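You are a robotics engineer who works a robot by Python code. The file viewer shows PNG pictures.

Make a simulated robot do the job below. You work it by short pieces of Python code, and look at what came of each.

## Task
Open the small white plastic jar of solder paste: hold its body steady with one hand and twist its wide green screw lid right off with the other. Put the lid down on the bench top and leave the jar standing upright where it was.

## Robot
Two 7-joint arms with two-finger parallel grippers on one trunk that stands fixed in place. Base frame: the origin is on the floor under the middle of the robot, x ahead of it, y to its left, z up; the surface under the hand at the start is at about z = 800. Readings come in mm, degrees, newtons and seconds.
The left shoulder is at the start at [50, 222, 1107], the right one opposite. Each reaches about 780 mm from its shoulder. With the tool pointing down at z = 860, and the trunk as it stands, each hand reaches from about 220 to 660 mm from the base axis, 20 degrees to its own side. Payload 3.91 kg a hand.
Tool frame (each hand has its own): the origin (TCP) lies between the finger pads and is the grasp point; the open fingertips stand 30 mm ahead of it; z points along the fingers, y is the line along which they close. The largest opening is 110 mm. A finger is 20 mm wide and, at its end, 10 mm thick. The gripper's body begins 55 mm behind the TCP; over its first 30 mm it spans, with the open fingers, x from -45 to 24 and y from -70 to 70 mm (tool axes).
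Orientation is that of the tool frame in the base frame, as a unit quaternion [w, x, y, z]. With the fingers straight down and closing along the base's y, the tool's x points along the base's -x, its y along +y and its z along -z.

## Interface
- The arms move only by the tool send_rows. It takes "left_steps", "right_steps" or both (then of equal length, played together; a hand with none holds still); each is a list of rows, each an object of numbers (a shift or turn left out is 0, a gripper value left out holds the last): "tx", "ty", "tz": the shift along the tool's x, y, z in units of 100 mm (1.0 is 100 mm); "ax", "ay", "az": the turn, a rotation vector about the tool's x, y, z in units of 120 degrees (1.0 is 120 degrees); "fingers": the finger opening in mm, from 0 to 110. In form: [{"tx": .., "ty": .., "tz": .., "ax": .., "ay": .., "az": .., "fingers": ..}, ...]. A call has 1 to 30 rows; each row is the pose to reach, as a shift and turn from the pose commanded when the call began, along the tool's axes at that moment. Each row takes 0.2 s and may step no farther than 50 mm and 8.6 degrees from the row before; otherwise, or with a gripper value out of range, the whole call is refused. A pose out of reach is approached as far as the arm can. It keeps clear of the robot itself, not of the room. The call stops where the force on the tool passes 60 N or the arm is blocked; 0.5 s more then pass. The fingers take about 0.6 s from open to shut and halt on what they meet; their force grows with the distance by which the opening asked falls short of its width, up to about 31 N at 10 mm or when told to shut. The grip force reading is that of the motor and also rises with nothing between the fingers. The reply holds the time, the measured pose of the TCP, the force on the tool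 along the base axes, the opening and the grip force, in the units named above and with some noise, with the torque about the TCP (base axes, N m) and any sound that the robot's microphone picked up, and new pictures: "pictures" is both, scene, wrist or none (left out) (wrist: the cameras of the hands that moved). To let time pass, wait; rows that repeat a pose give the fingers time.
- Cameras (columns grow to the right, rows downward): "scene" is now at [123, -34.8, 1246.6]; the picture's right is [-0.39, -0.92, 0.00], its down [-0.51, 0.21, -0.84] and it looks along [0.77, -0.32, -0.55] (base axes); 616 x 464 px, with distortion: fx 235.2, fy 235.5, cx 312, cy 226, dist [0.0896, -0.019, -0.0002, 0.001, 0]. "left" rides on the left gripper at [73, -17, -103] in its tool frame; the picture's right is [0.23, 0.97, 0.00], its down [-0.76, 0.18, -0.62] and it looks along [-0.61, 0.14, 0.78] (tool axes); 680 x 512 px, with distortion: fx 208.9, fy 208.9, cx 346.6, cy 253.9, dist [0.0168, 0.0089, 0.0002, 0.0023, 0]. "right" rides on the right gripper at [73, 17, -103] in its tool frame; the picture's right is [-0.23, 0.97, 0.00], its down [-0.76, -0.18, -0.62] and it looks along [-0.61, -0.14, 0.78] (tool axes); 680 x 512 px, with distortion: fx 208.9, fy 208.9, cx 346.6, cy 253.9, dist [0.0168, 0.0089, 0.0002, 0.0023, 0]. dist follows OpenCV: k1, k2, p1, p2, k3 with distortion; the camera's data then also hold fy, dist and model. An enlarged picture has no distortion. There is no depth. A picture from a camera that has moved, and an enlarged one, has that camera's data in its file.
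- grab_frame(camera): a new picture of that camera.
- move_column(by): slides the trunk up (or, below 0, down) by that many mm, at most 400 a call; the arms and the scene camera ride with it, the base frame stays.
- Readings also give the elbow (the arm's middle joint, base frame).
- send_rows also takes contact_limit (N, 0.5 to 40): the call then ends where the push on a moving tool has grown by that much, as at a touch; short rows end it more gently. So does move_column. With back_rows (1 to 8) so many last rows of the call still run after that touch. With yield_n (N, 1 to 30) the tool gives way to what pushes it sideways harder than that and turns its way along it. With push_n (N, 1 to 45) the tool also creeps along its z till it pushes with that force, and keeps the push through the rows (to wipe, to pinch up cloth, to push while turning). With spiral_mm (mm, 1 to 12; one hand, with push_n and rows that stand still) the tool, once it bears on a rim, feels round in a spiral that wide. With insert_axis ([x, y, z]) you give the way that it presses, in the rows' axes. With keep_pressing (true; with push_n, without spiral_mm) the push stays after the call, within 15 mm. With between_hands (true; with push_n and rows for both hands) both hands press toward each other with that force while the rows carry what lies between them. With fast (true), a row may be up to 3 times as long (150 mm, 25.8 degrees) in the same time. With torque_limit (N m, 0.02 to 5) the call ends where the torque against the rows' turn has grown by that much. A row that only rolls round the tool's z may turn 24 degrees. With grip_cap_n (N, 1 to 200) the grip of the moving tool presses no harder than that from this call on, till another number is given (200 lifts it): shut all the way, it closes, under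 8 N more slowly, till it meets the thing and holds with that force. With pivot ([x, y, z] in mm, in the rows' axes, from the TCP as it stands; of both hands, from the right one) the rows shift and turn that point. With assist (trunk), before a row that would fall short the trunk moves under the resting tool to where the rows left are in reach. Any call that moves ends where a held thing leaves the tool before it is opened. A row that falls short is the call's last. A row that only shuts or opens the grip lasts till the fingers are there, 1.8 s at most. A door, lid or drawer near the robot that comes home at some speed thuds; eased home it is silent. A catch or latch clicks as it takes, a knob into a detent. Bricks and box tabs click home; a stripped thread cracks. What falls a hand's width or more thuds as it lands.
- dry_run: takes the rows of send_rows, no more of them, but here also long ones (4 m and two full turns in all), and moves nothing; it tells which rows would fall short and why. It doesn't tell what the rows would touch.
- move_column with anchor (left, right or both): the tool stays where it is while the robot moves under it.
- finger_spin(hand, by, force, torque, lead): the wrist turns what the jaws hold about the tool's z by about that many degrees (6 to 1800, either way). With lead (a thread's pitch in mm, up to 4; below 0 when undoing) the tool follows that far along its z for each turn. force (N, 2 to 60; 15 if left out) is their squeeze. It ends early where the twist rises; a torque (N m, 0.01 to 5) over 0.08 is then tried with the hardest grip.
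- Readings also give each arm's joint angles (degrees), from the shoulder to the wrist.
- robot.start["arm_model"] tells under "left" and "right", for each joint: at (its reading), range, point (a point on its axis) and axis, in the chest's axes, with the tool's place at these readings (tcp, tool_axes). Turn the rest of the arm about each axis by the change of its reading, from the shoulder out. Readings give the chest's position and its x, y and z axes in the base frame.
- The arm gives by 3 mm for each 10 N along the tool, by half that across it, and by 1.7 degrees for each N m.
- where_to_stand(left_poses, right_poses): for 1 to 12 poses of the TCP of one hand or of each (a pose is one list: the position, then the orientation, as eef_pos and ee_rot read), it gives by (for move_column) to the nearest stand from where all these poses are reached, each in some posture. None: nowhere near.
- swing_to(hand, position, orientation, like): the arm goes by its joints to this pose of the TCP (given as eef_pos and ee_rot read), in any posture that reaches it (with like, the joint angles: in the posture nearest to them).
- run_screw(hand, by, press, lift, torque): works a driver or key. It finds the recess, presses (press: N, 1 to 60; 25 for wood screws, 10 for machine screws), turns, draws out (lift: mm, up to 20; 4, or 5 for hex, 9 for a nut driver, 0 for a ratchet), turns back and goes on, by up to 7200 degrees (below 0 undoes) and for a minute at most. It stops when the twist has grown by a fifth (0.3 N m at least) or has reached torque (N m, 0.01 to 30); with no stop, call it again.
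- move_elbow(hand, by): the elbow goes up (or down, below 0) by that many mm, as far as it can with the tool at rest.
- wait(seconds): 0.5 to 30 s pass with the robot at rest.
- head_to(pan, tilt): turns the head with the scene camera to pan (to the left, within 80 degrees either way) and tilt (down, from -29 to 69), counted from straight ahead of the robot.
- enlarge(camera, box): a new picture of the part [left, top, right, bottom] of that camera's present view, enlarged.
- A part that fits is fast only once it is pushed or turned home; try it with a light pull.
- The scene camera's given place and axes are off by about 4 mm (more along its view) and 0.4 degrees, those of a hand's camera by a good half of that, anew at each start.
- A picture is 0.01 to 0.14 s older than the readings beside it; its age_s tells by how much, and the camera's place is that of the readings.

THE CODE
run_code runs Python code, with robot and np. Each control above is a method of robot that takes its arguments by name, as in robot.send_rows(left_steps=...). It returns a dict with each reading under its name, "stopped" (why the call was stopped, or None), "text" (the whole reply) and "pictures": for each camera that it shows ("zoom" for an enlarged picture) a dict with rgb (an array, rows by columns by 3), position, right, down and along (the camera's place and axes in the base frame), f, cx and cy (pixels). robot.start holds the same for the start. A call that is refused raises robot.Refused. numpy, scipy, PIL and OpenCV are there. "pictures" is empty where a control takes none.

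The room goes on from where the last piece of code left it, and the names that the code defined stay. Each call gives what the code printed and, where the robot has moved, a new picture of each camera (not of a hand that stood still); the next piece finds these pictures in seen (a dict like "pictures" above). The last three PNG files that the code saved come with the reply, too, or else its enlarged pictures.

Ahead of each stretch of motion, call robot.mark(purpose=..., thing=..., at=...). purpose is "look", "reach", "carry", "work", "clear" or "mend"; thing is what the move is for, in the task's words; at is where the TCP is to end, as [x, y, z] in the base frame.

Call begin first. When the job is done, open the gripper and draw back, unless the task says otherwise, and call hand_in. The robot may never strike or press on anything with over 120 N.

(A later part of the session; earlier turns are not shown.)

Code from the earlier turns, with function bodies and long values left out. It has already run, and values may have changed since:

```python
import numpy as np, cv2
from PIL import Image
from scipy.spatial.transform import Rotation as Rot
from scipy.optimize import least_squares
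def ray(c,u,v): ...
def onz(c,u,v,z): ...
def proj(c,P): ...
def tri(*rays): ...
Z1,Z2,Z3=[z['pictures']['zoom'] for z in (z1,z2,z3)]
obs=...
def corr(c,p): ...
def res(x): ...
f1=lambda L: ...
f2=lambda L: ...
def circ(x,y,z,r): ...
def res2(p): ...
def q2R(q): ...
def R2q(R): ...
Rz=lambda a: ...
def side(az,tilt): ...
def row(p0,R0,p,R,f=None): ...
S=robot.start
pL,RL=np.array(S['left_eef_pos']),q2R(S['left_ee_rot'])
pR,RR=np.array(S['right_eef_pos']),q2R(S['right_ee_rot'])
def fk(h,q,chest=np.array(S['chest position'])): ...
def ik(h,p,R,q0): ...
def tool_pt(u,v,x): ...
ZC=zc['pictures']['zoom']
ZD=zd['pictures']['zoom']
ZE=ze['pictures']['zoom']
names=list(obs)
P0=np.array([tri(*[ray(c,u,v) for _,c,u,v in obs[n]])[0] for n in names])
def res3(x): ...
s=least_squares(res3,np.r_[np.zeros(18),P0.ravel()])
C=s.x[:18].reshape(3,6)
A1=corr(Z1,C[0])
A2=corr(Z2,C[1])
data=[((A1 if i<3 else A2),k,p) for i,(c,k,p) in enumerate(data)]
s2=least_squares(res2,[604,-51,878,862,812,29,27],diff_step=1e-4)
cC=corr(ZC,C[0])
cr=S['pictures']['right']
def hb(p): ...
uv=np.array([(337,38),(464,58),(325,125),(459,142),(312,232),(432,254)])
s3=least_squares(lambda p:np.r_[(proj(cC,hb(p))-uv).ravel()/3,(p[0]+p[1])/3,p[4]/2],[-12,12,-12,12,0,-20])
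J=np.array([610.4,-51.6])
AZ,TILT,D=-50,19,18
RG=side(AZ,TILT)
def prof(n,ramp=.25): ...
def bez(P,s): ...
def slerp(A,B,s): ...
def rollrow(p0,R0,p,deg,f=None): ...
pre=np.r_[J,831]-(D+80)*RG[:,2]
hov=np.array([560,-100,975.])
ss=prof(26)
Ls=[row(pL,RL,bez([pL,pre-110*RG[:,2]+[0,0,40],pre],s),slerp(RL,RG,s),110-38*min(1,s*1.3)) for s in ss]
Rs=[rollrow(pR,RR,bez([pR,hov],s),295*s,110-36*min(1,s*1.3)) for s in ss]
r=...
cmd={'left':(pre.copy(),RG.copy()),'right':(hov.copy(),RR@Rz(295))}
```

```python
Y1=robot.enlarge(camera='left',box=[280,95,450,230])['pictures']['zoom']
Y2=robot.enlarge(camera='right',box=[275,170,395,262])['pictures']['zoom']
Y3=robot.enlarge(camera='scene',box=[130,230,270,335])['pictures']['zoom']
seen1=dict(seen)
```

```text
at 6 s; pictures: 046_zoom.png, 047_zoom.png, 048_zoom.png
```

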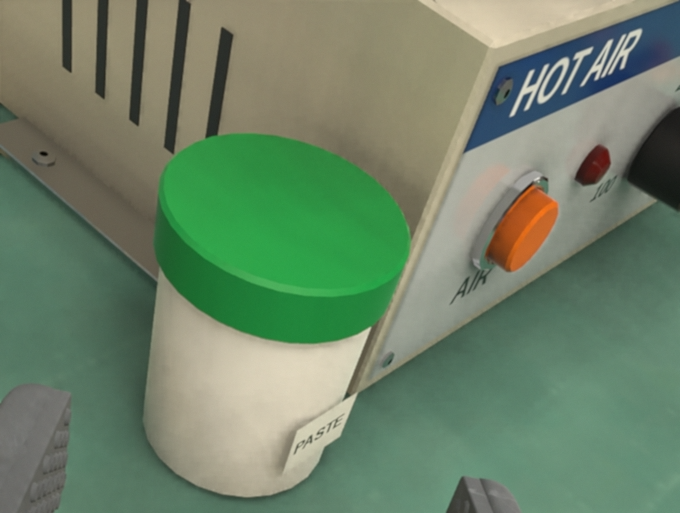

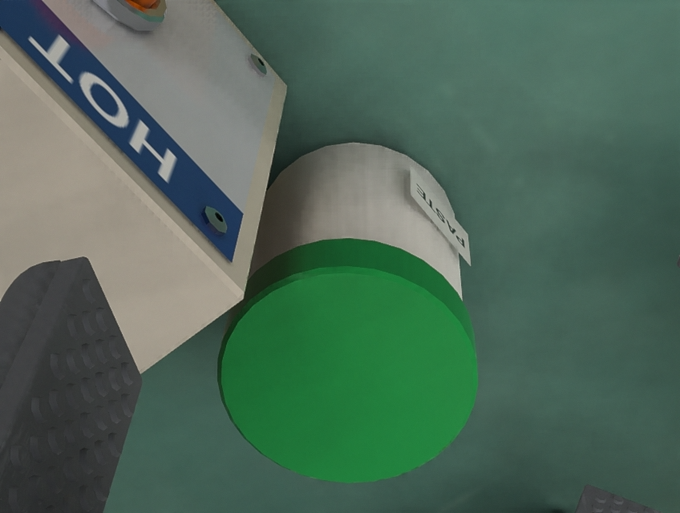

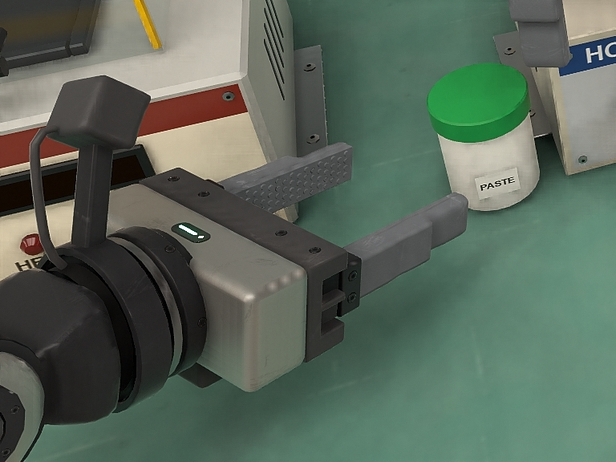

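```python
def corr(c,p):
    c=dict(c);M=np.stack([c['right'],c['down'],c['along']],1)
    c['position']=c['position']+M@p[:3];M=M@Rot.from_rotvec(np.radians(p[3:])).as_matrix()
    c['right'],c['down'],c['along']=M.T;return c
obs['scr_bl']+=[('l',Y1,388,360),('r',Y2,259,64)]
obs['scr_tl']+=[('l',Y1,505,91),('r',Y2,216,219)]
obs['c_tl']+=[('l',Y1,491,48),('r',Y2,244,298)]
obs['c_bl']+=[('r',Y2,288,87)]
obs['lab_tl']+=[('l',Y1,296,432),('r',Y2,470,266)]
obs['lab_tr']+=[('l',Y1,358,393),('r',Y2,410,195)]
obs['lab_br']+=[('r',Y2,410,166)]
obs['rs_t']+=[('l',seen1['left'],164,156)]
pL1,RL1=np.array(r['left_eef_pos']),q2R(r['left_ee_rot'])
P0=np.array([tri(*[ray(c,u,v) for _,c,u,v in obs[n]])[0] for n in names])
def res4(x):
    P=dict(zip(names,(x[18:].reshape(-1,3)-pR)@RR));G=np.array([P[k] for k in('g1','g2','g3','g4','g5')])@RL1.T+pL1
    a=proj(corr(seen1['left'],x[12:18]),G)-[(493,332),(435,323),(275,300),(196.5,290),(395,407)]
    b=proj(corr(Y3,x[:6]),G)-[(314,250),(282,233),(204,194),(173,179),(201,237)]
    return np.r_[res3(x),a.ravel()/1.5,b.ravel()/2]
s=least_squares(res4,np.r_[np.zeros(18),P0.ravel()])
C=s.x[:18].reshape(3,6);print(C,np.std(s.fun[18:]),s.fun[-24:])
for n,p in zip(names,s.x[18:].reshape(-1,3)):print(n,p if n[0] not in 'gt' else RR.T@(p-pR))
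A1=corr(Z1,C[0]);A2=corr(Z2,C[1]);data=[((A1 if i<3 else A2),k,p) for i,(c,k,p) in enumerate(data[:6])]
B1=corr(Y1,C[2]);B2=corr(Y2,C[1]);f=lambda L:np.array(L,float)
data+=[(B1,'top',f([(158,195),(178,150),(235,133),(320,147),(385,188),(411,245),(380,285),(310,296),(230,274),(178,235)])),
(B1,'low',f([(157,255),(190,300),(240,329),(300,343),(350,336),(380,316)])),
(B1,'bot',f([(144,430),(165,463),(205,488),(250,497),(290,488),(318,464)])),
(B2,'top',f([(219,370),(245,305),(290,275),(350,266),(420,286),(466,330),(478,385),(440,453),(355,483),(270,459)])),
(B2,'low',f([(255,272),(300,246),(350,238),(400,249),(445,278)])),
(B2,'bot',f([(275,180),(310,152),(355,142),(400,151),(435,177)]))]
s2=least_squares(res2,[610,-51,870,858,802,27.5,25.5],diff_step=1e-4);print(s2.x,np.sqrt(np.mean(s2.fun**2)))
```

```text
[[ 6.23  4.57 -4.22  0.09 -0.23 -0.11]
 [-0.04 -1.12  6.42 -0.23  0.1   0.11]
 [ 0.63 -3.39  0.34 -0.41 -0.14  0.08]] 0.6489773684613742 [ 0.48 -0.02  0.74  0.94  0.37  0.35  0.58  0.37  0.97  0.65  1.67  0.53
  0.28  0.37  1.15 -0.92  0.64 -0.79  0.92 -0.59  1.31 -0.55  1.29 -0.24]
scr_br [ 597.47 -297.97  812.98]
scr_tr [ 597.2  -298.14  889.8 ]
led [ 596.29 -185.16  851.42]
c_tr [ 598.85 -308.27  900.19]
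c_br [ 599.22 -308.64  802.75]
scr_bl [ 599.96 -101.68  809.78]
scr_tl [ 599.76 -101.99  887.39]
c_bl [601.53 -91.32 799.73]
c_tl [601.83 -91.13 897.29]
heat [617.08 177.26 835.55]
rs_b [617.57  68.81 812.22]
rs_t [618.06  69.11 898.83]
rc_b [621.29  59.63 801.64]
disp_br [617.68 114.03 858.47]
disp_tl [617.69 240.96 881.15]
start [608.52  96.89 837.  ]
lab_tr [586.89 -62.7  828.8 ]
lab_tl [587.04 -39.51 828.51]
lab_br [587.21 -62.43 812.66]
g1 [ 23.76  46.01 -62.09]
g2 [ 23.68  25.6  -61.87]
g3 [ 23.57 -24.66 -61.75]
g4 [ 23.52 -45.33 -61.79]
g5 [ 24.36   6.89 -85.52]
t1 [  9.82 -55.02  30.94]
t2 [ -8.79 -54.69  30.91]
[612.91 -51.14 867.13 855.47 801.03  27.78  25.75] 0.9711932961629735
at 6 s; pictures: none, as the robot has not moved
```

```python
J=np.array([612.5,-51.3]);ZC0=829
G=np.r_[J,ZC0]-D*RG[:,2]
def show(r):
    print('stopped',r['stopped'],'t',r['time_s'])
    for h in('left','right'):print(h,*[r[h+'_'+k] for k in('eef_pos','ee_rot','wrist_force','moment','finger_gap','grasp_force','joint angles')])
p0,R0=cmd['left']
Ls=[row(p0,R0,bez([p0,G],s),RG) for s in prof(7,.4)]
d=robot.dry_run(left_steps=Ls)['text'];print(d)
if 'every row' in d:
    robot.mark(purpose='reach',thing='jar of solder paste',at=[float(v) for v in G])
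    r=robot.send_rows(left_steps=Ls);cmd['left']=(G.copy(),RG.copy());show(r)
    if r['stopped'] is None and np.linalg.norm(r['left_wrist_force'])<4 and np.linalg.norm(r['left_eef_pos']-G)<3:
        r=robot.send_rows(left_steps=[{'fingers':0}]);show(r)
```

```text
every row is in reach
stopped None t 7.6
left [600.5, -37.6, 835.5] [0.245, 0.737, -0.345, 0.527] [-0.1, -0.1, 0.4] [0.01, 0.02, 0.01] 71.2 0.0 [39.6, 10.8, -45.3, 71.4, 61.2, -27.0, 150.9]
right [560.7, -98.6, 974.8] [-0.001, -0.539, 0.842, 0.0] [-0.7, 0.7, 0.2] [0.02, -0.03, -0.01] 73.0 0.1 [113.8, 10.0, -126.5, 59.4, -52.8, 77.6, 152.3]
stopped None t 8.6
left [600.5, -37.6, 835.6] [0.244, 0.738, -0.344, 0.527] [0.2, 0.6, -0.3] [0.02, -0.01, -0.02] 50.7 31.0 [39.6, 10.8, -45.2, 71.4, 61.1, -27.1, 150.9]
right [560.5, -98.6, 974.8] [-0.001, -0.539, 0.842, 0.0] [-0.5, 0.2, -0.5] [0.01, -0.01, -0.03] 73.0 0.1 [113.8, 10.0, -126.5, 59.4, -52.8, 77.6, 152.3]
at 9 s; pictures: scene, left
```

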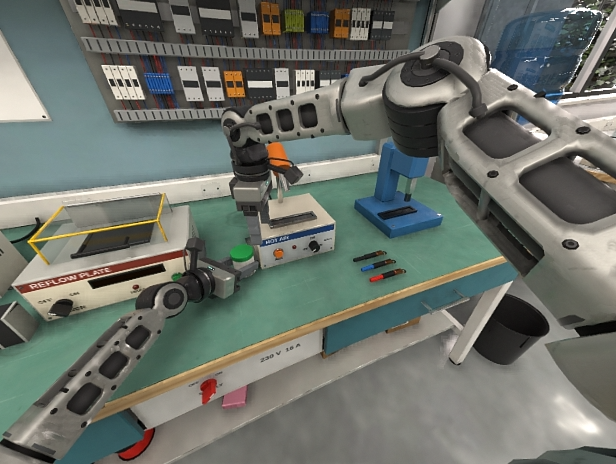

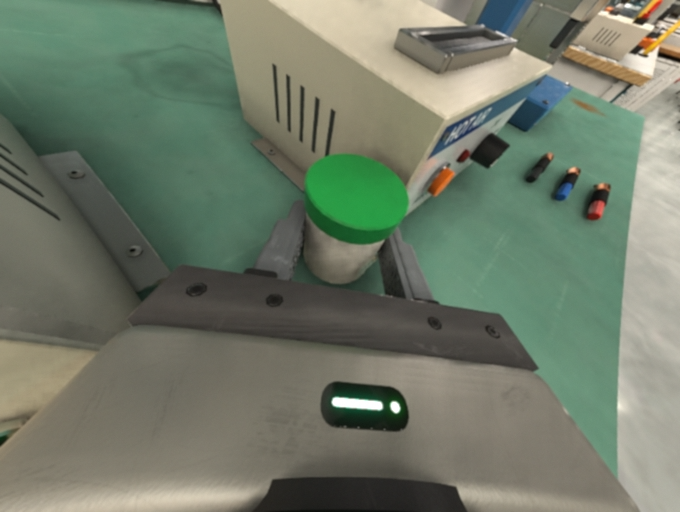

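```python
def overlay(c,k,xy,name,lv=((867.5,27.7),(855.5,27.7),(801,25.7))):
    im=c['rgb'].copy()
    for z,rr in lv:
        for u,v in proj(corr(c,C[k]),circ(*xy,z,rr))[::24]:cv2.circle(im,(int(round(u)),int(round(v))),1,(255,0,0),-1)
    Image.fromarray(im).save(name)
X1=robot.enlarge(camera='left',box=[240,135,460,300])['pictures']['zoom']
X2=robot.enlarge(camera='right',box=[275,170,415,275])['pictures']['zoom']
X3=robot.enlarge(camera='scene',box=[170,220,290,310])['pictures']['zoom']
overlay(X1,2,J,'a.png');overlay(X2,1,J,'b.png');overlay(X3,0,J,'c.png')
```

```text
at 9 s; pictures: a.png, b.png, c.png
```

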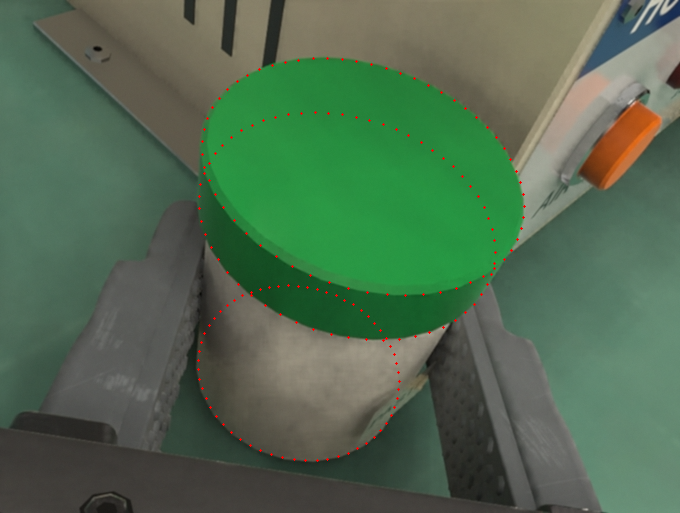

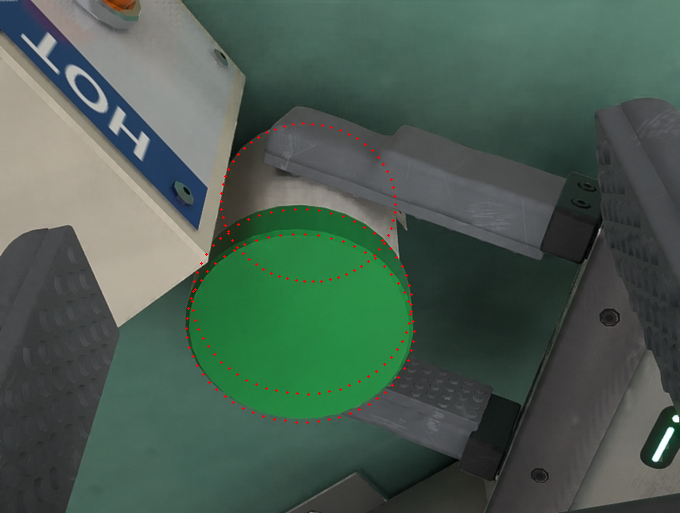

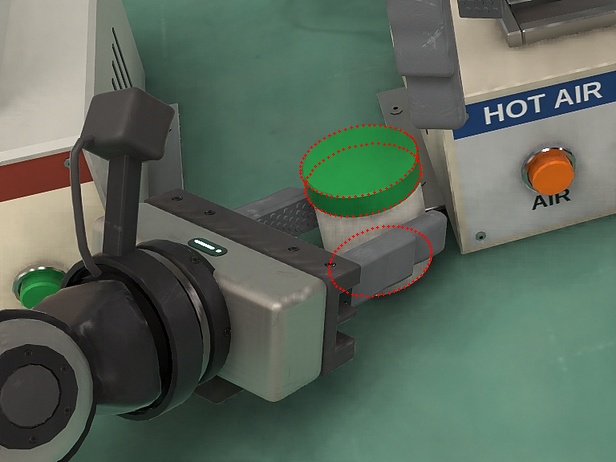

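```python
OUT=np.array([-22,18,0.]);J2=J+OUT[:2]
p0,R0=cmd['left'];p1,R1=cmd['right']
sl=list(prof(5,.4))+[1]*4
Ls=[row(p0,R0,p0+OUT*s+[0,0,3*np.sqrt(max(0,np.sin(np.pi*s)))],R0) for s in sl]
T=np.r_[J2,912]
Rs=[row(p1,R1,bez([p1,np.r_[J2,968],T],s),R1) for s in prof(9,.4)]
d=robot.dry_run(left_steps=Ls,right_steps=Rs)['text'];print(d)
if 'every row' in d:
    robot.mark(purpose='reach',thing='green screw lid',at=[*map(float,J2),887.])
    r=robot.send_rows(left_steps=Ls,right_steps=Rs);show(r)
    cmd={'left':(p0+OUT,R0),'right':(T,R1)}
    X1=robot.enlarge(camera='left',box=[200,60,520,300])['pictures']['zoom']
    X2=robot.enlarge(camera='right',box=[240,120,440,270])['pictures']['zoom']
    X3=robot.enlarge(camera='scene',box=[160,200,300,305])['pictures']['zoom']
    overlay(X1,2,J2,'a.png');overlay(X2,1,J2,'b.png');overlay(X3,0,J2,'c.png')
```

```text
every row is in reach
stopped None t 10.7
left [580.1, -20.0, 835.5] [0.245, 0.738, -0.345, 0.526] [0.0, 0.4, -2.3] [0.03, 0.01, -0.06] 50.7 31.4 [35.3, 14.8, -43.6, 79.5, 57.8, -28.9, 154.5]
right [591.0, -34.5, 912.8] [-0.002, -0.539, 0.842, 0.0] [-0.2, -0.1, -0.6] [0.01, -0.01, 0.0] 73.0 0.1 [99.1, -6.7, -126.0, 31.9, -53.3, 79.8, 147.0]
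at 11 s; pictures: scene, right, left, a.png, b.png, c.png
```

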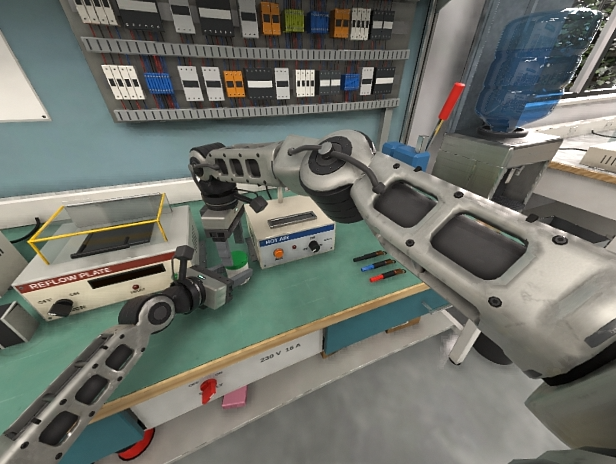

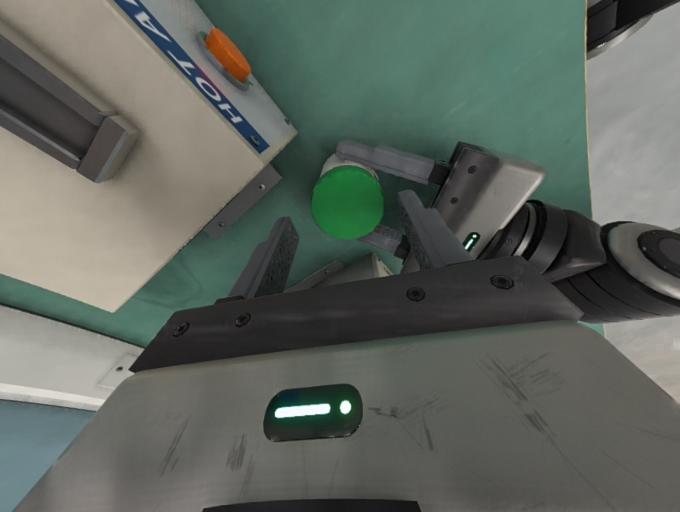

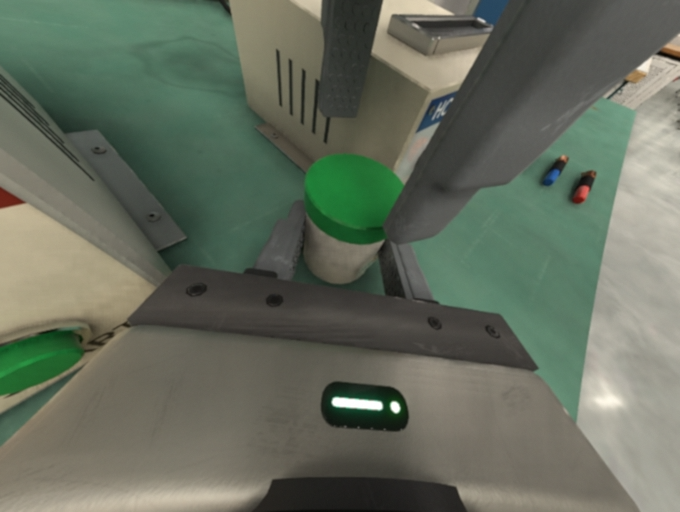

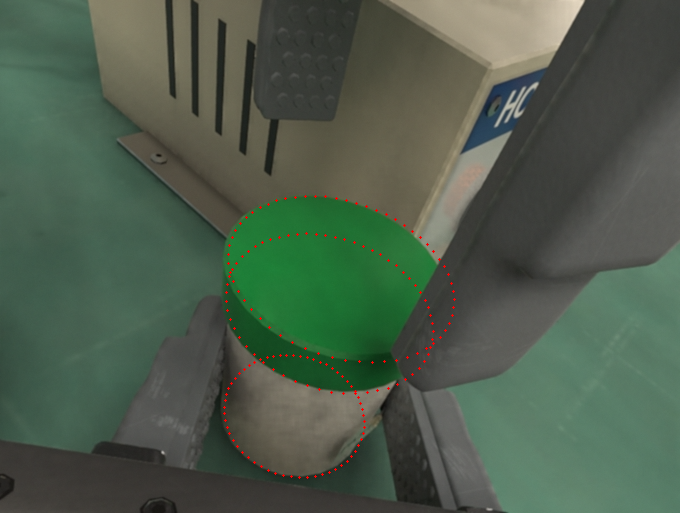

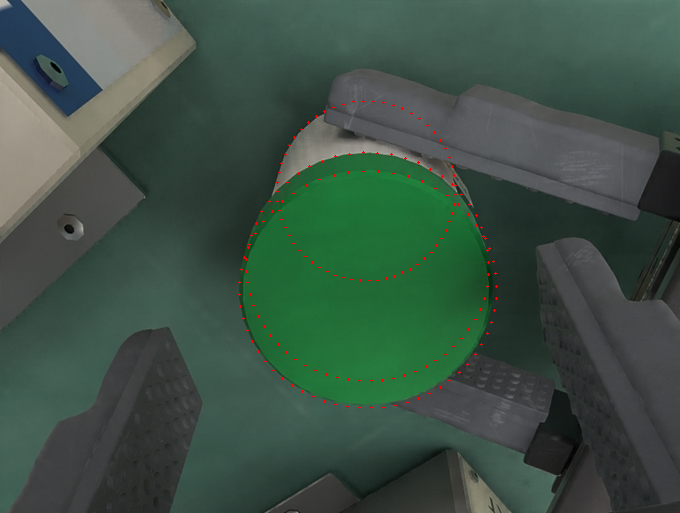

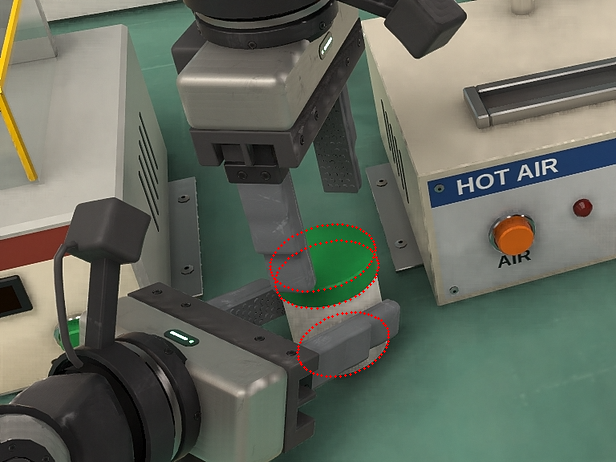

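```python
pr,Rr=np.array(r['right_eef_pos']),q2R(r['right_ee_rot'])
tips=np.array([pr+Rr@[x,y,30] for y in(-36.5,36.5) for x in(-9,9)])
for c,k in((X1,2),(X2,1),(X3,0)):print(proj(corr(c,C[k]),tips).round(0).tolist())
print(tips)
print(tri(ray(corr(X1,C[2]),334,121),ray(corr(X2,C[1]),168,327),ray(corr(X3,C[0]),358,190)))
print(tri(ray(corr(X1,C[2]),271,118),ray(corr(X2,C[1]),203,403),ray(corr(X3,C[0]),330,191)))
def green(c):
    h=cv2.cvtColor(c['rgb'],cv2.COLOR_RGB2HSV);m=((h[...,0]>50)&(h[...,0]<80)&(h[...,1]>150)&(h[...,2]>30)).astype(np.uint8)
    cs,_=cv2.findContours(m,cv2.RETR_EXTERNAL,cv2.CHAIN_APPROX_NONE);return max(cs,key=cv2.contourArea)[:,0].astype(float)
def fitlid(views,p0):
    V=[(corr(c,C[k]),green(c)[::6]) for c,k in views]
    def f(p):
        o=[]
        for c,pts in V:
            q=proj(c,np.r_[circ(p[0],p[1],p[2],p[4])[::8],circ(p[0],p[1],p[3],p[4])[::8]]);H=cv2.convexHull(q.astype(np.float32))
            o+=[cv2.pointPolygonTest(H,(float(u),float(v)),True) for u,v in pts]
        return np.array(o)
    s=least_squares(f,p0,diff_step=[2e-4,3e-3,1e-4,1e-4,3e-3],loss='cauchy',f_scale=1.5);return s.x,np.median(abs(s.fun))
print(fitlid([(X1,2),(X2,1),(X3,0)],[*J2,867.5,855.5,27.6]))
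```

```text
[[274.0, 114.0], [341.0, 116.0], [407.0, 349.0], [488.0, 334.0]]
[[207.0, 405.0], [174.0, 332.0], [551.0, 336.0], [544.0, 251.0]]
[[325.0, 192.0], [356.0, 193.0], [281.0, 279.0], [315.0, 280.0]]
[[627.81 -41.67 882.69]
 [620.28 -58.02 882.75]
 [561.52 -11.11 882.85]
 [553.98 -27.46 882.91]]
(array([622.48, -59.08, 881.04]), [np.float64(0.8751480033984684), np.float64(1.0317159915332148), np.float64(1.6086158262712338)])
(array([629.35, -43.06, 881.2 ]), [np.float64(0.7296614985040962), np.float64(1.1756812861264954), np.float64(1.647716210200123)])
(array([590.95, -33.43, 866.67, 855.26,  27.12]), np.float64(1.1950902618426027))
at 11 s; pictures: none, as the robot has not moved
```

```python
p1,R1=cmd['right'];T=np.array([590.8,-32.6,887.8])
robot.mark(purpose='reach',thing='green screw lid',at=T.tolist())
r=robot.send_rows(right_steps=[row(p1,R1,bez([p1,T],s),R1) for s in prof(4,.5)]);cmd['right']=(T,R1);show(r)
if r['stopped'] is None and np.linalg.norm(r['right_wrist_force'])<4:
    r=robot.send_rows(right_steps=[{'fingers':0}]);show(r)
X1=robot.enlarge(camera='left',box=[220,100,500,310])['pictures']['zoom']
X3=robot.enlarge(camera='scene',box=[180,220,290,302])['pictures']['zoom']
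```

```text
stopped None t 11.8
left [580.1, -20.1, 835.6] [0.245, 0.738, -0.345, 0.526] [0.2, 0.3, -2.2] [0.03, 0.03, -0.03] 50.7 31.2 [35.3, 14.8, -43.6, 79.5, 57.8, -28.9, 154.5]
right [593.5, -32.9, 887.3] [-0.002, -0.539, 0.842, 0.0] [-0.6, 0.2, -0.1] [-0.03, 0.01, 0.0] 73.0 0.1 [96.2, -7.4, -126.5, 30.2, -54.1, 78.0, 146.5]
stopped None t 12.9
left [581.1, -19.7, 834.0] [0.244, 0.738, -0.344, 0.526] [3.3, -0.8, -3.3] [-0.01, 0.07, 0.0] 50.7 30.9 [35.5, 14.7, -43.7, 79.2, 57.9, -28.8, 154.4]
right [593.3, -32.4, 887.4] [-0.003, -0.539, 0.842, 0.0] [-2.6, 0.6, 2.2] [0.08, 0.17, 0.03] 54.0 31.4 [96.1, -7.5, -126.4, 30.2, -54.0, 78.2, 146.5]
at 13 s; pictures: scene, right, 064_zoom.png, 065_zoom.png
```

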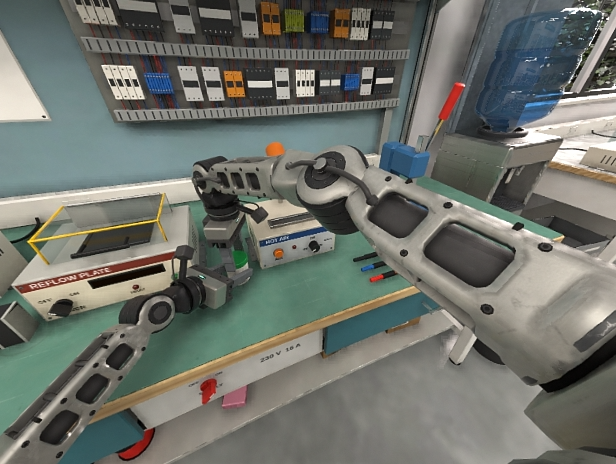

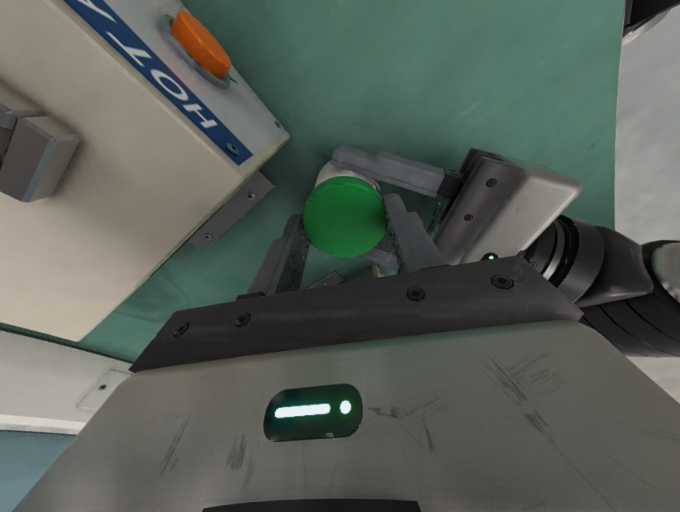

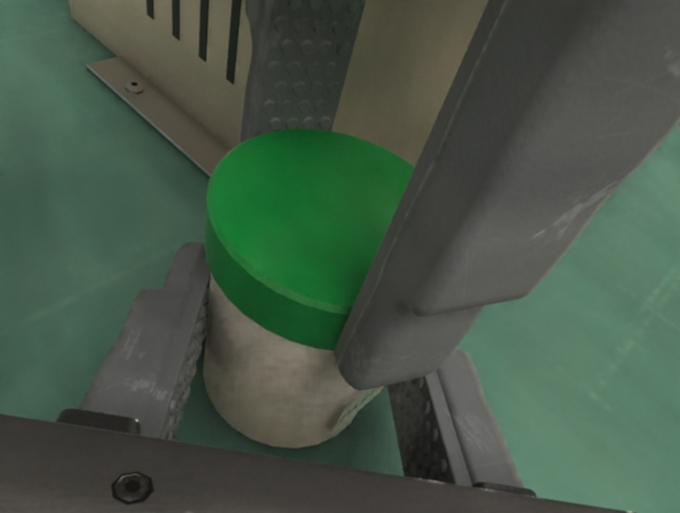

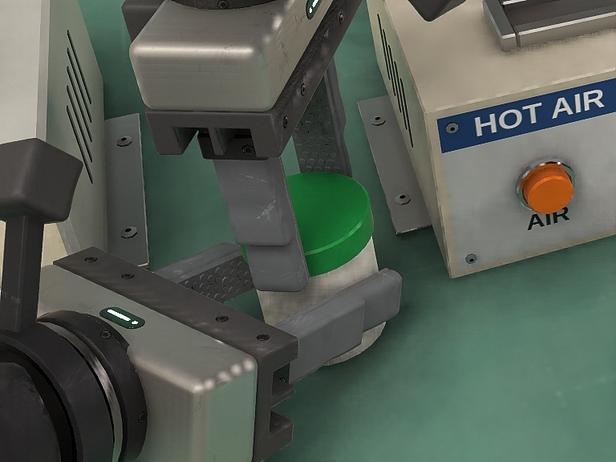

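```python
p1,R1=cmd['right'];ANG=72;T=p1+[-1.2,0,3*ANG/360]
robot.mark(purpose='work',thing='green screw lid',at=T.tolist())
r=robot.send_rows(right_steps=[rollrow(p1,R1,bez([p1,T],s),-ANG*s) for s in prof(12,.3)]);print(r['text'])
cmd['right']=(T,R1@Rz(-ANG))
X1=robot.enlarge(camera='left',box=[220,100,500,310])['pictures']['zoom']
X3=robot.enlarge(camera='scene',box=[180,220,290,302])['pictures']['zoom']
```

```text
time_s: 15.6
left_eef_pos: [579.8, -20.9, 835.2]
left_ee_rot: [0.245, 0.737, -0.342, 0.528]
left_wrist_force: [0.5, 1.5, -0.5]
left_moment: [-0.06, -0.02, 0.09]
left_finger_gap: 50.7
left_grasp_force: 31.0
left_joint angles: [35.2, 14.9, -43.6, 79.3, 58.3, -28.5, 154.1]
left_elbow: [231.4, 285.8, 876.9]
right_eef_pos: [591.1, -32.9, 887.6]
right_ee_rot: [0.004, 0.93, -0.369, 0.0]
right_wrist_force: [-0.9, -1.9, -0.3]
right_moment: [-0.02, 0.04, -0.06]
right_finger_gap: 53.9
right_grasp_force: 30.8
right_joint angles: [95.0, -6.2, -120.3, 31.3, -60.9, 79.2, 76.4]
right_elbow: [344.9, -172.3, 1123.5]
right joints allow a turn about the tool's z of: [100.0, -250.0]
trunk travel left (down, up): [-349.0, 133.0]
chest position: [-0.5, 0.8, 1108.3]
chest axes: [[1.0, 0.0, 0.0001], [0.0, 1.0, 0.0], [-0.0001, 0.0, 1.0]]
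head pan, tilt: [-22.7, 33.2]
at 16 s; pictures: scene, right, 068_zoom.png, 069_zoom.png
```

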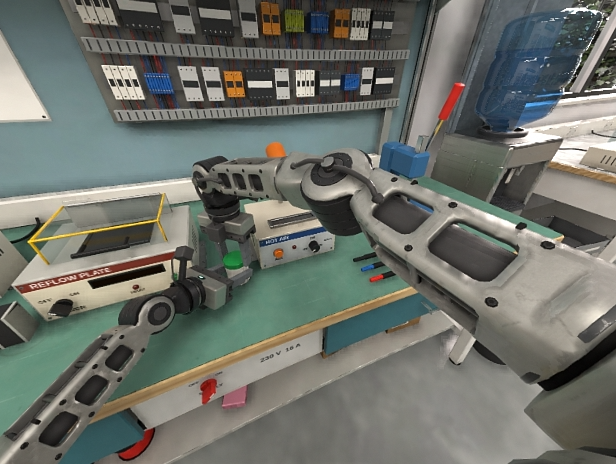

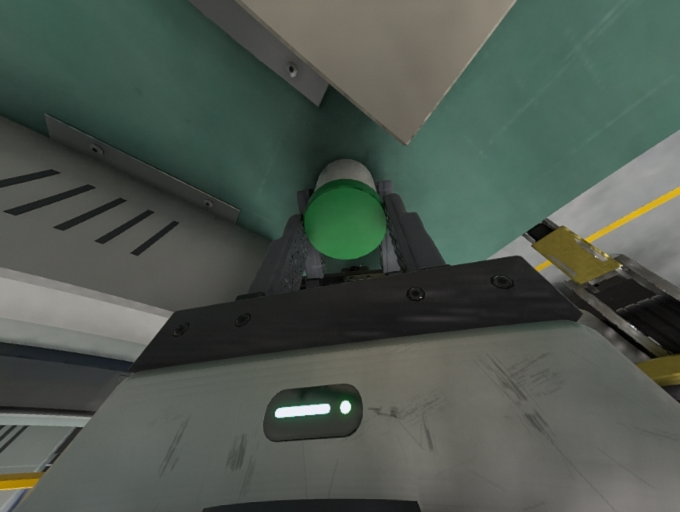

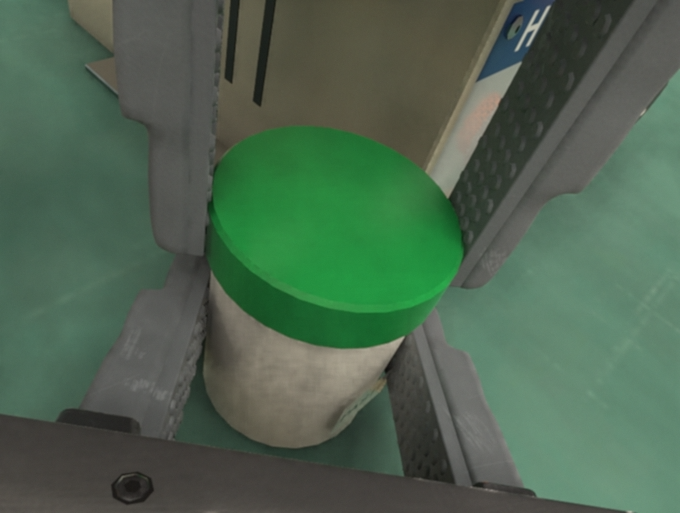

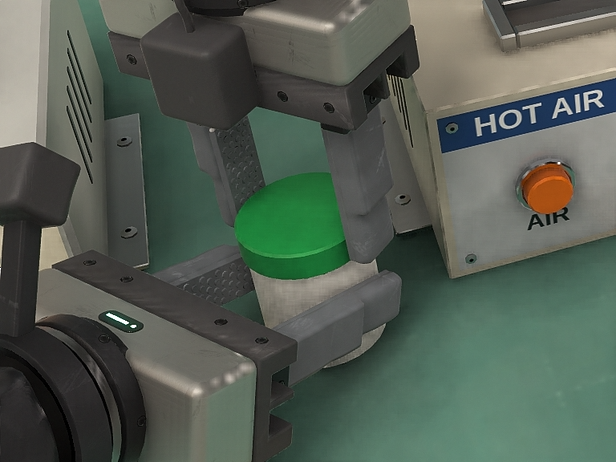

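```python
p1,R1=cmd['right'];ANG=240;T=p1+[-.3,.3,4.5]
robot.mark(purpose='work',thing='green screw lid',at=T.tolist())
try:r=robot.send_rows(right_steps=[rollrow(p1,R1,bez([p1,T],s),-ANG*s) for s in prof(20,.2)],torque_limit=.7)
except robot.Refused as e:
    print(e);r=robot.send_rows(right_steps=[rollrow(p1,R1,bez([p1,T],s),-ANG*s) for s in prof(30,.07)],torque_limit=.7)
print(r['text']);print(r['stopped'])
cmd['right']=(T,R1@Rz(-ANG))
X1=robot.enlarge(camera='left',box=[220,100,500,310])['pictures']['zoom']
X3=robot.enlarge(camera='scene',box=[180,220,290,302])['pictures']['zoom']
```

```text
time_s: 20.0
left_eef_pos: [579.7, -20.5, 835.4]
left_ee_rot: [0.245, 0.737, -0.344, 0.528]
left_wrist_force: [0.2, 0.2, 1.7]
left_moment: [-0.09, -0.05, 0.02]
left_finger_gap: 50.7
left_grasp_force: 30.6
left_joint angles: [35.3, 14.9, -43.7, 79.4, 58.5, -28.4, 153.8]
left_elbow: [229.6, 286.7, 878.8]
right_eef_pos: [589.4, -32.6, 891.4]
right_ee_rot: [0.0, -0.148, 0.989, 0.0]
right_wrist_force: [0.6, 0.5, -0.8]
right_moment: [0.04, 0.01, -0.06]
right_finger_gap: 53.9
right_grasp_force: 30.7
right_joint angles: [91.6, -3.5, -104.7, 33.5, -76.7, 83.3, -161.1]
right_elbow: [345.5, -186.8, 1110.9]
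right joints allow a turn about the tool's z of: [340.0, -10.0]
trunk travel left (down, up): [-349.0, 133.0]
chest position: [-0.4, 0.8, 1108.3]
chest axes: [[1.0, 0.0, 0.0001], [0.0, 1.0, 0.0], [-0.0001, 0.0, 1.0]]
head pan, tilt: [-22.7, 33.2]
None
at 20 s; pictures: scene, right, 072_zoom.png, 073_zoom.png
```

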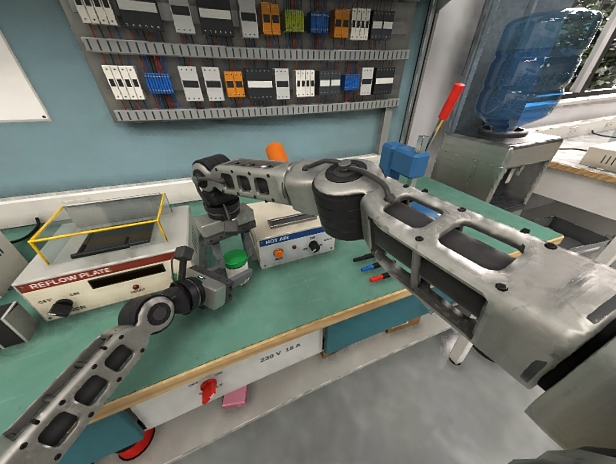

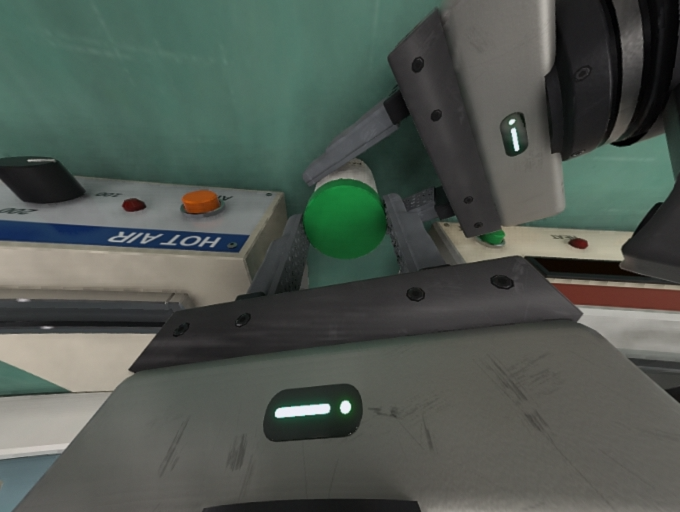

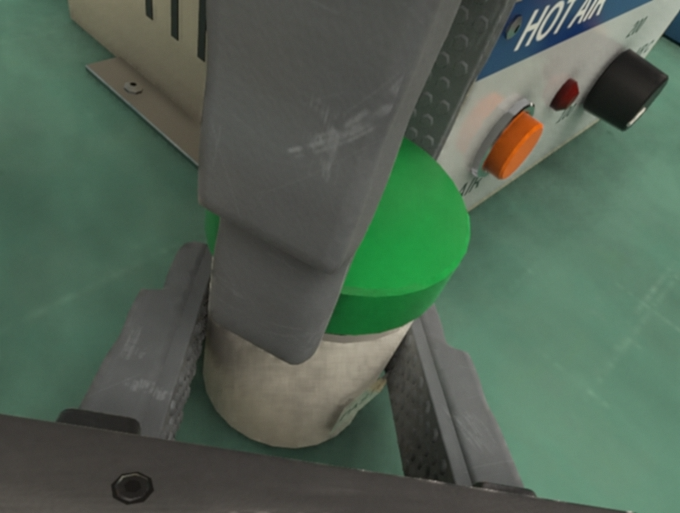

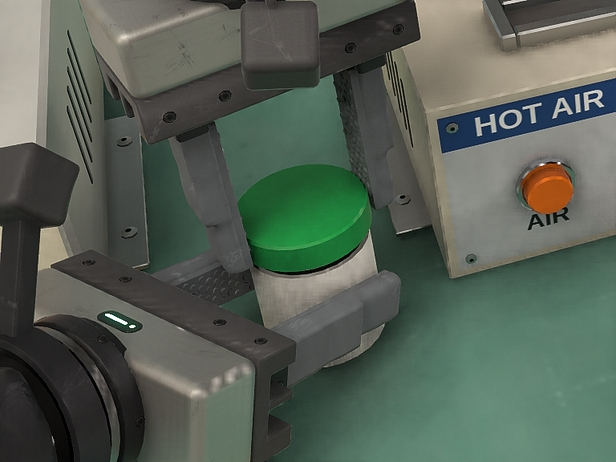

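```python
p1,R1=cmd['right'];T=p1+[0,0,22]
robot.mark(purpose='work',thing='green screw lid',at=T.tolist())
r=robot.send_rows(right_steps=[row(p1,R1,p1+[0,0,z],R1) for z in(1.5,3,4.5,6.5,9,13,18,22)],contact_limit=4)
print(r['text']);print(r['stopped'])
if r['stopped'] is None:cmd['right']=(T,R1)
X1=robot.enlarge(camera='left',box=[220,100,500,310])['pictures']['zoom']
X3=robot.enlarge(camera='scene',box=[180,220,290,302])['pictures']['zoom']
```

```text
time_s: 22.0
left_eef_pos: [579.6, -20.6, 835.4]
left_ee_rot: [0.246, 0.737, -0.344, 0.528]
left_wrist_force: [0.3, 0.3, 0.8]
left_moment: [-0.06, -0.02, 0.01]
left_finger_gap: 50.7
left_grasp_force: 30.4
left_joint angles: [35.3, 14.9, -43.7, 79.4, 58.5, -28.5, 153.8]
left_elbow: [229.6, 286.7, 878.8]
right_eef_pos: [590.4, -31.7, 914.0]
right_ee_rot: [-0.001, -0.148, 0.989, 0.001]
right_wrist_force: [0.0, 0.3, -0.9]
right_moment: [0.0, -0.02, -0.05]
right_finger_gap: 53.9
right_grasp_force: 31.1
right_joint angles: [93.9, -3.4, -103.8, 33.6, -76.1, 85.5, -160.9]
right_elbow: [345.2, -183.9, 1121.5]
right joints allow a turn about the tool's z of: [340.0, -10.0]
trunk travel left (down, up): [-349.0, 133.0]
chest position: [-0.4, 0.8, 1108.3]
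chest axes: [[1.0, 0.0, 0.0], [0.0, 1.0, -0.0001], [0.0, 0.0001, 1.0]]
head pan, tilt: [-22.7, 33.2]
None
at 22 s; pictures: scene, right, 076_zoom.png, 077_zoom.png
```

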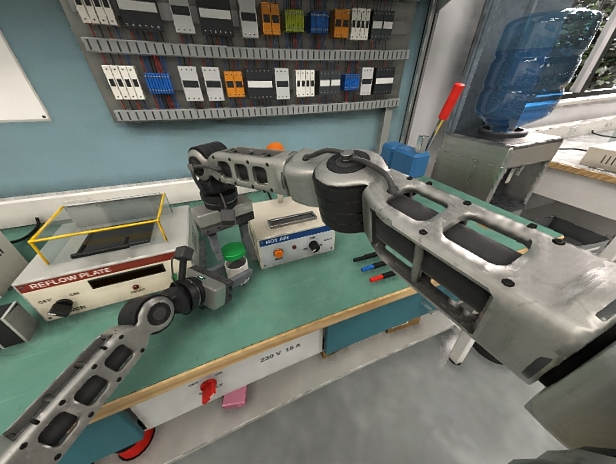

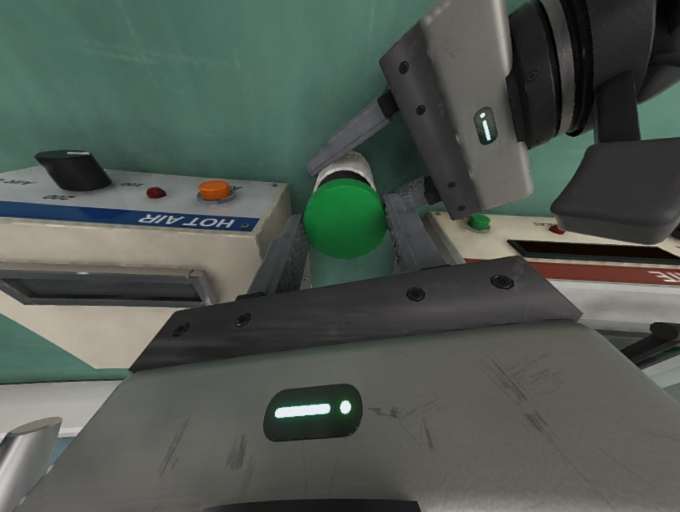

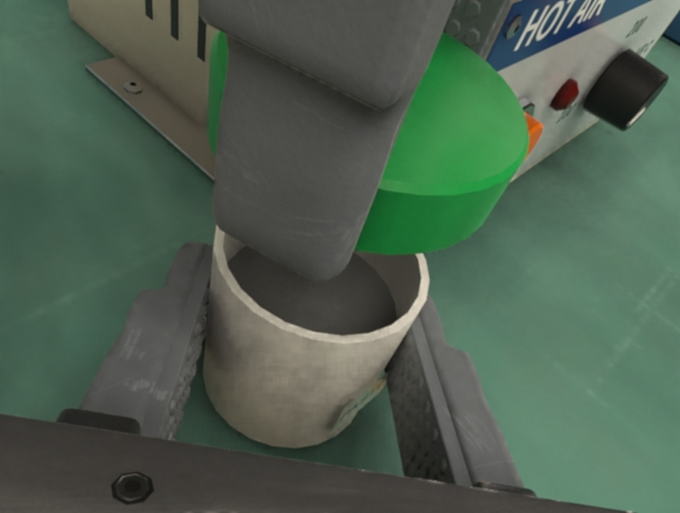

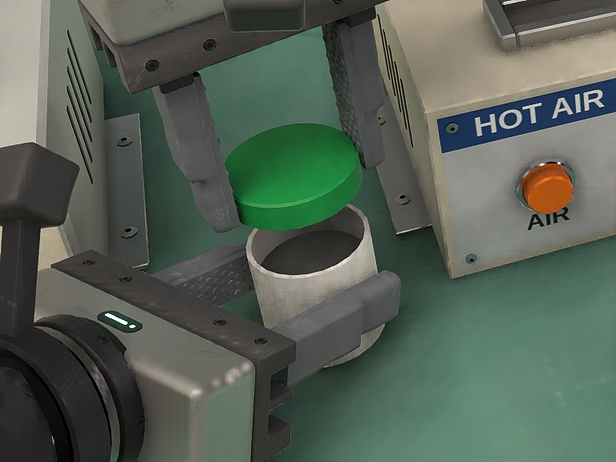

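```python
p0,R0=cmd['left'];p1,R1=cmd['right'];T=np.array([505,-150,840.])
path=[bez([p1,[535,-55,942],[505,-150,932],T],s) for s in prof(14,.35)]
pts=np.array([[x,y,z] for x in(-12,12) for y in(-42,42) for z in(30,0,-40)]+[[x,y,-55] for x in(-24,24) for y in(-58,58)]+[[-45,y,-55] for y in(-30,30)])
def dbox(P,lo,hi):return np.linalg.norm(np.maximum(0,np.maximum(np.array(lo)-P,P-np.array(hi))),axis=1).min()
sl=[0]*7+list(prof(7,.4))
lp=[p0+(G-p0)*s+[0,0,3*np.sqrt(max(0,np.sin(np.pi*s)))] for s in sl]
c1=min(dbox(p+pts@R1.T,[599,-310,800],[790,-90,901]) for p in path)
c2=min(min(dbox((p+pts@R1.T-q)@R0,[-45,-58,-105],[25,58,-53]),dbox((p+pts@R1.T-q)@R0,[60,-38,-132],[99,-5,-94])) for p,q in zip(path,lp));print(c1,c2)
Ls=[row(p0,R0,q,R0) for q in lp];Rs=[row(p1,R1,p,R1) for p in path]
d=robot.dry_run(left_steps=Ls,right_steps=Rs)['text'];print(d)
if 'every row' in d and min(c1,c2)>10:
    robot.mark(purpose='carry',thing='green screw lid (and the jar back to its spot)',at=[505,-150,833])
    r=robot.send_rows(left_steps=Ls,right_steps=Rs);show(r)
    cmd={'left':(G.copy(),R0),'right':(T,R1)}
    if r['stopped'] is None:
        r=robot.send_rows(right_steps=[row(T,R1,T-[0,0,z],R1) for z in(2.5,4.5,5.7,6.6,7.4,8.2,9,9.8,10.6)],contact_limit=2.5);show(r)
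    X3=robot.enlarge(camera='scene',box=[192,222,292,298])['pictures']['zoom'];overlay(X3,0,J,'a.png',((801,25.7),))
    X4=robot.enlarge(camera='scene',box=[250,255,370,345])['pictures']['zoom'];Image.fromarray(X4['rgb']).save('b.png')
```

```text
10.698345887042178 16.505053914879074
every row is in reach
stopped None t 25.3
left [601.5, -38.3, 836.1] [0.245, 0.738, -0.344, 0.527] [0.1, 0.1, -2.0] [0.0, 0.01, 0.02] 50.7 30.9 [39.3, 10.5, -44.5, 71.4, 61.4, -27.5, 150.1]
right [505.9, -150.7, 838.4] [-0.001, -0.147, 0.989, 0.0] [2.0, 0.8, -0.7] [0.0, 0.02, -0.02] 53.9 31.0 [95.5, 28.8, -113.6, 82.2, -81.9, 70.0, -146.0]
stopped stopped in row 9 (right hand): the force on the tool changed by as much as was asked; the commanded pose now lies on the row's line, as far along as the tool got t 27.5
left [601.3, -38.1, 836.0] [0.246, 0.736, -0.345, 0.528] [0.3, -0.2, -0.6] [-0.03, 0.01, 0.03] 50.7 30.5 [39.3, 10.6, -44.5, 71.4, 61.5, -27.4, 150.0]
right [506.1, -149.5, 832.4] [0.0, -0.147, 0.989, 0.0] [-0.3, 0.3, 0.2] [0.01, 0.01, 0.01] 53.9 30.9 [94.6, 28.3, -113.7, 81.5, -82.3, 69.4, -146.0]
at 28 s; pictures: scene, right, left, a.png, b.png
```

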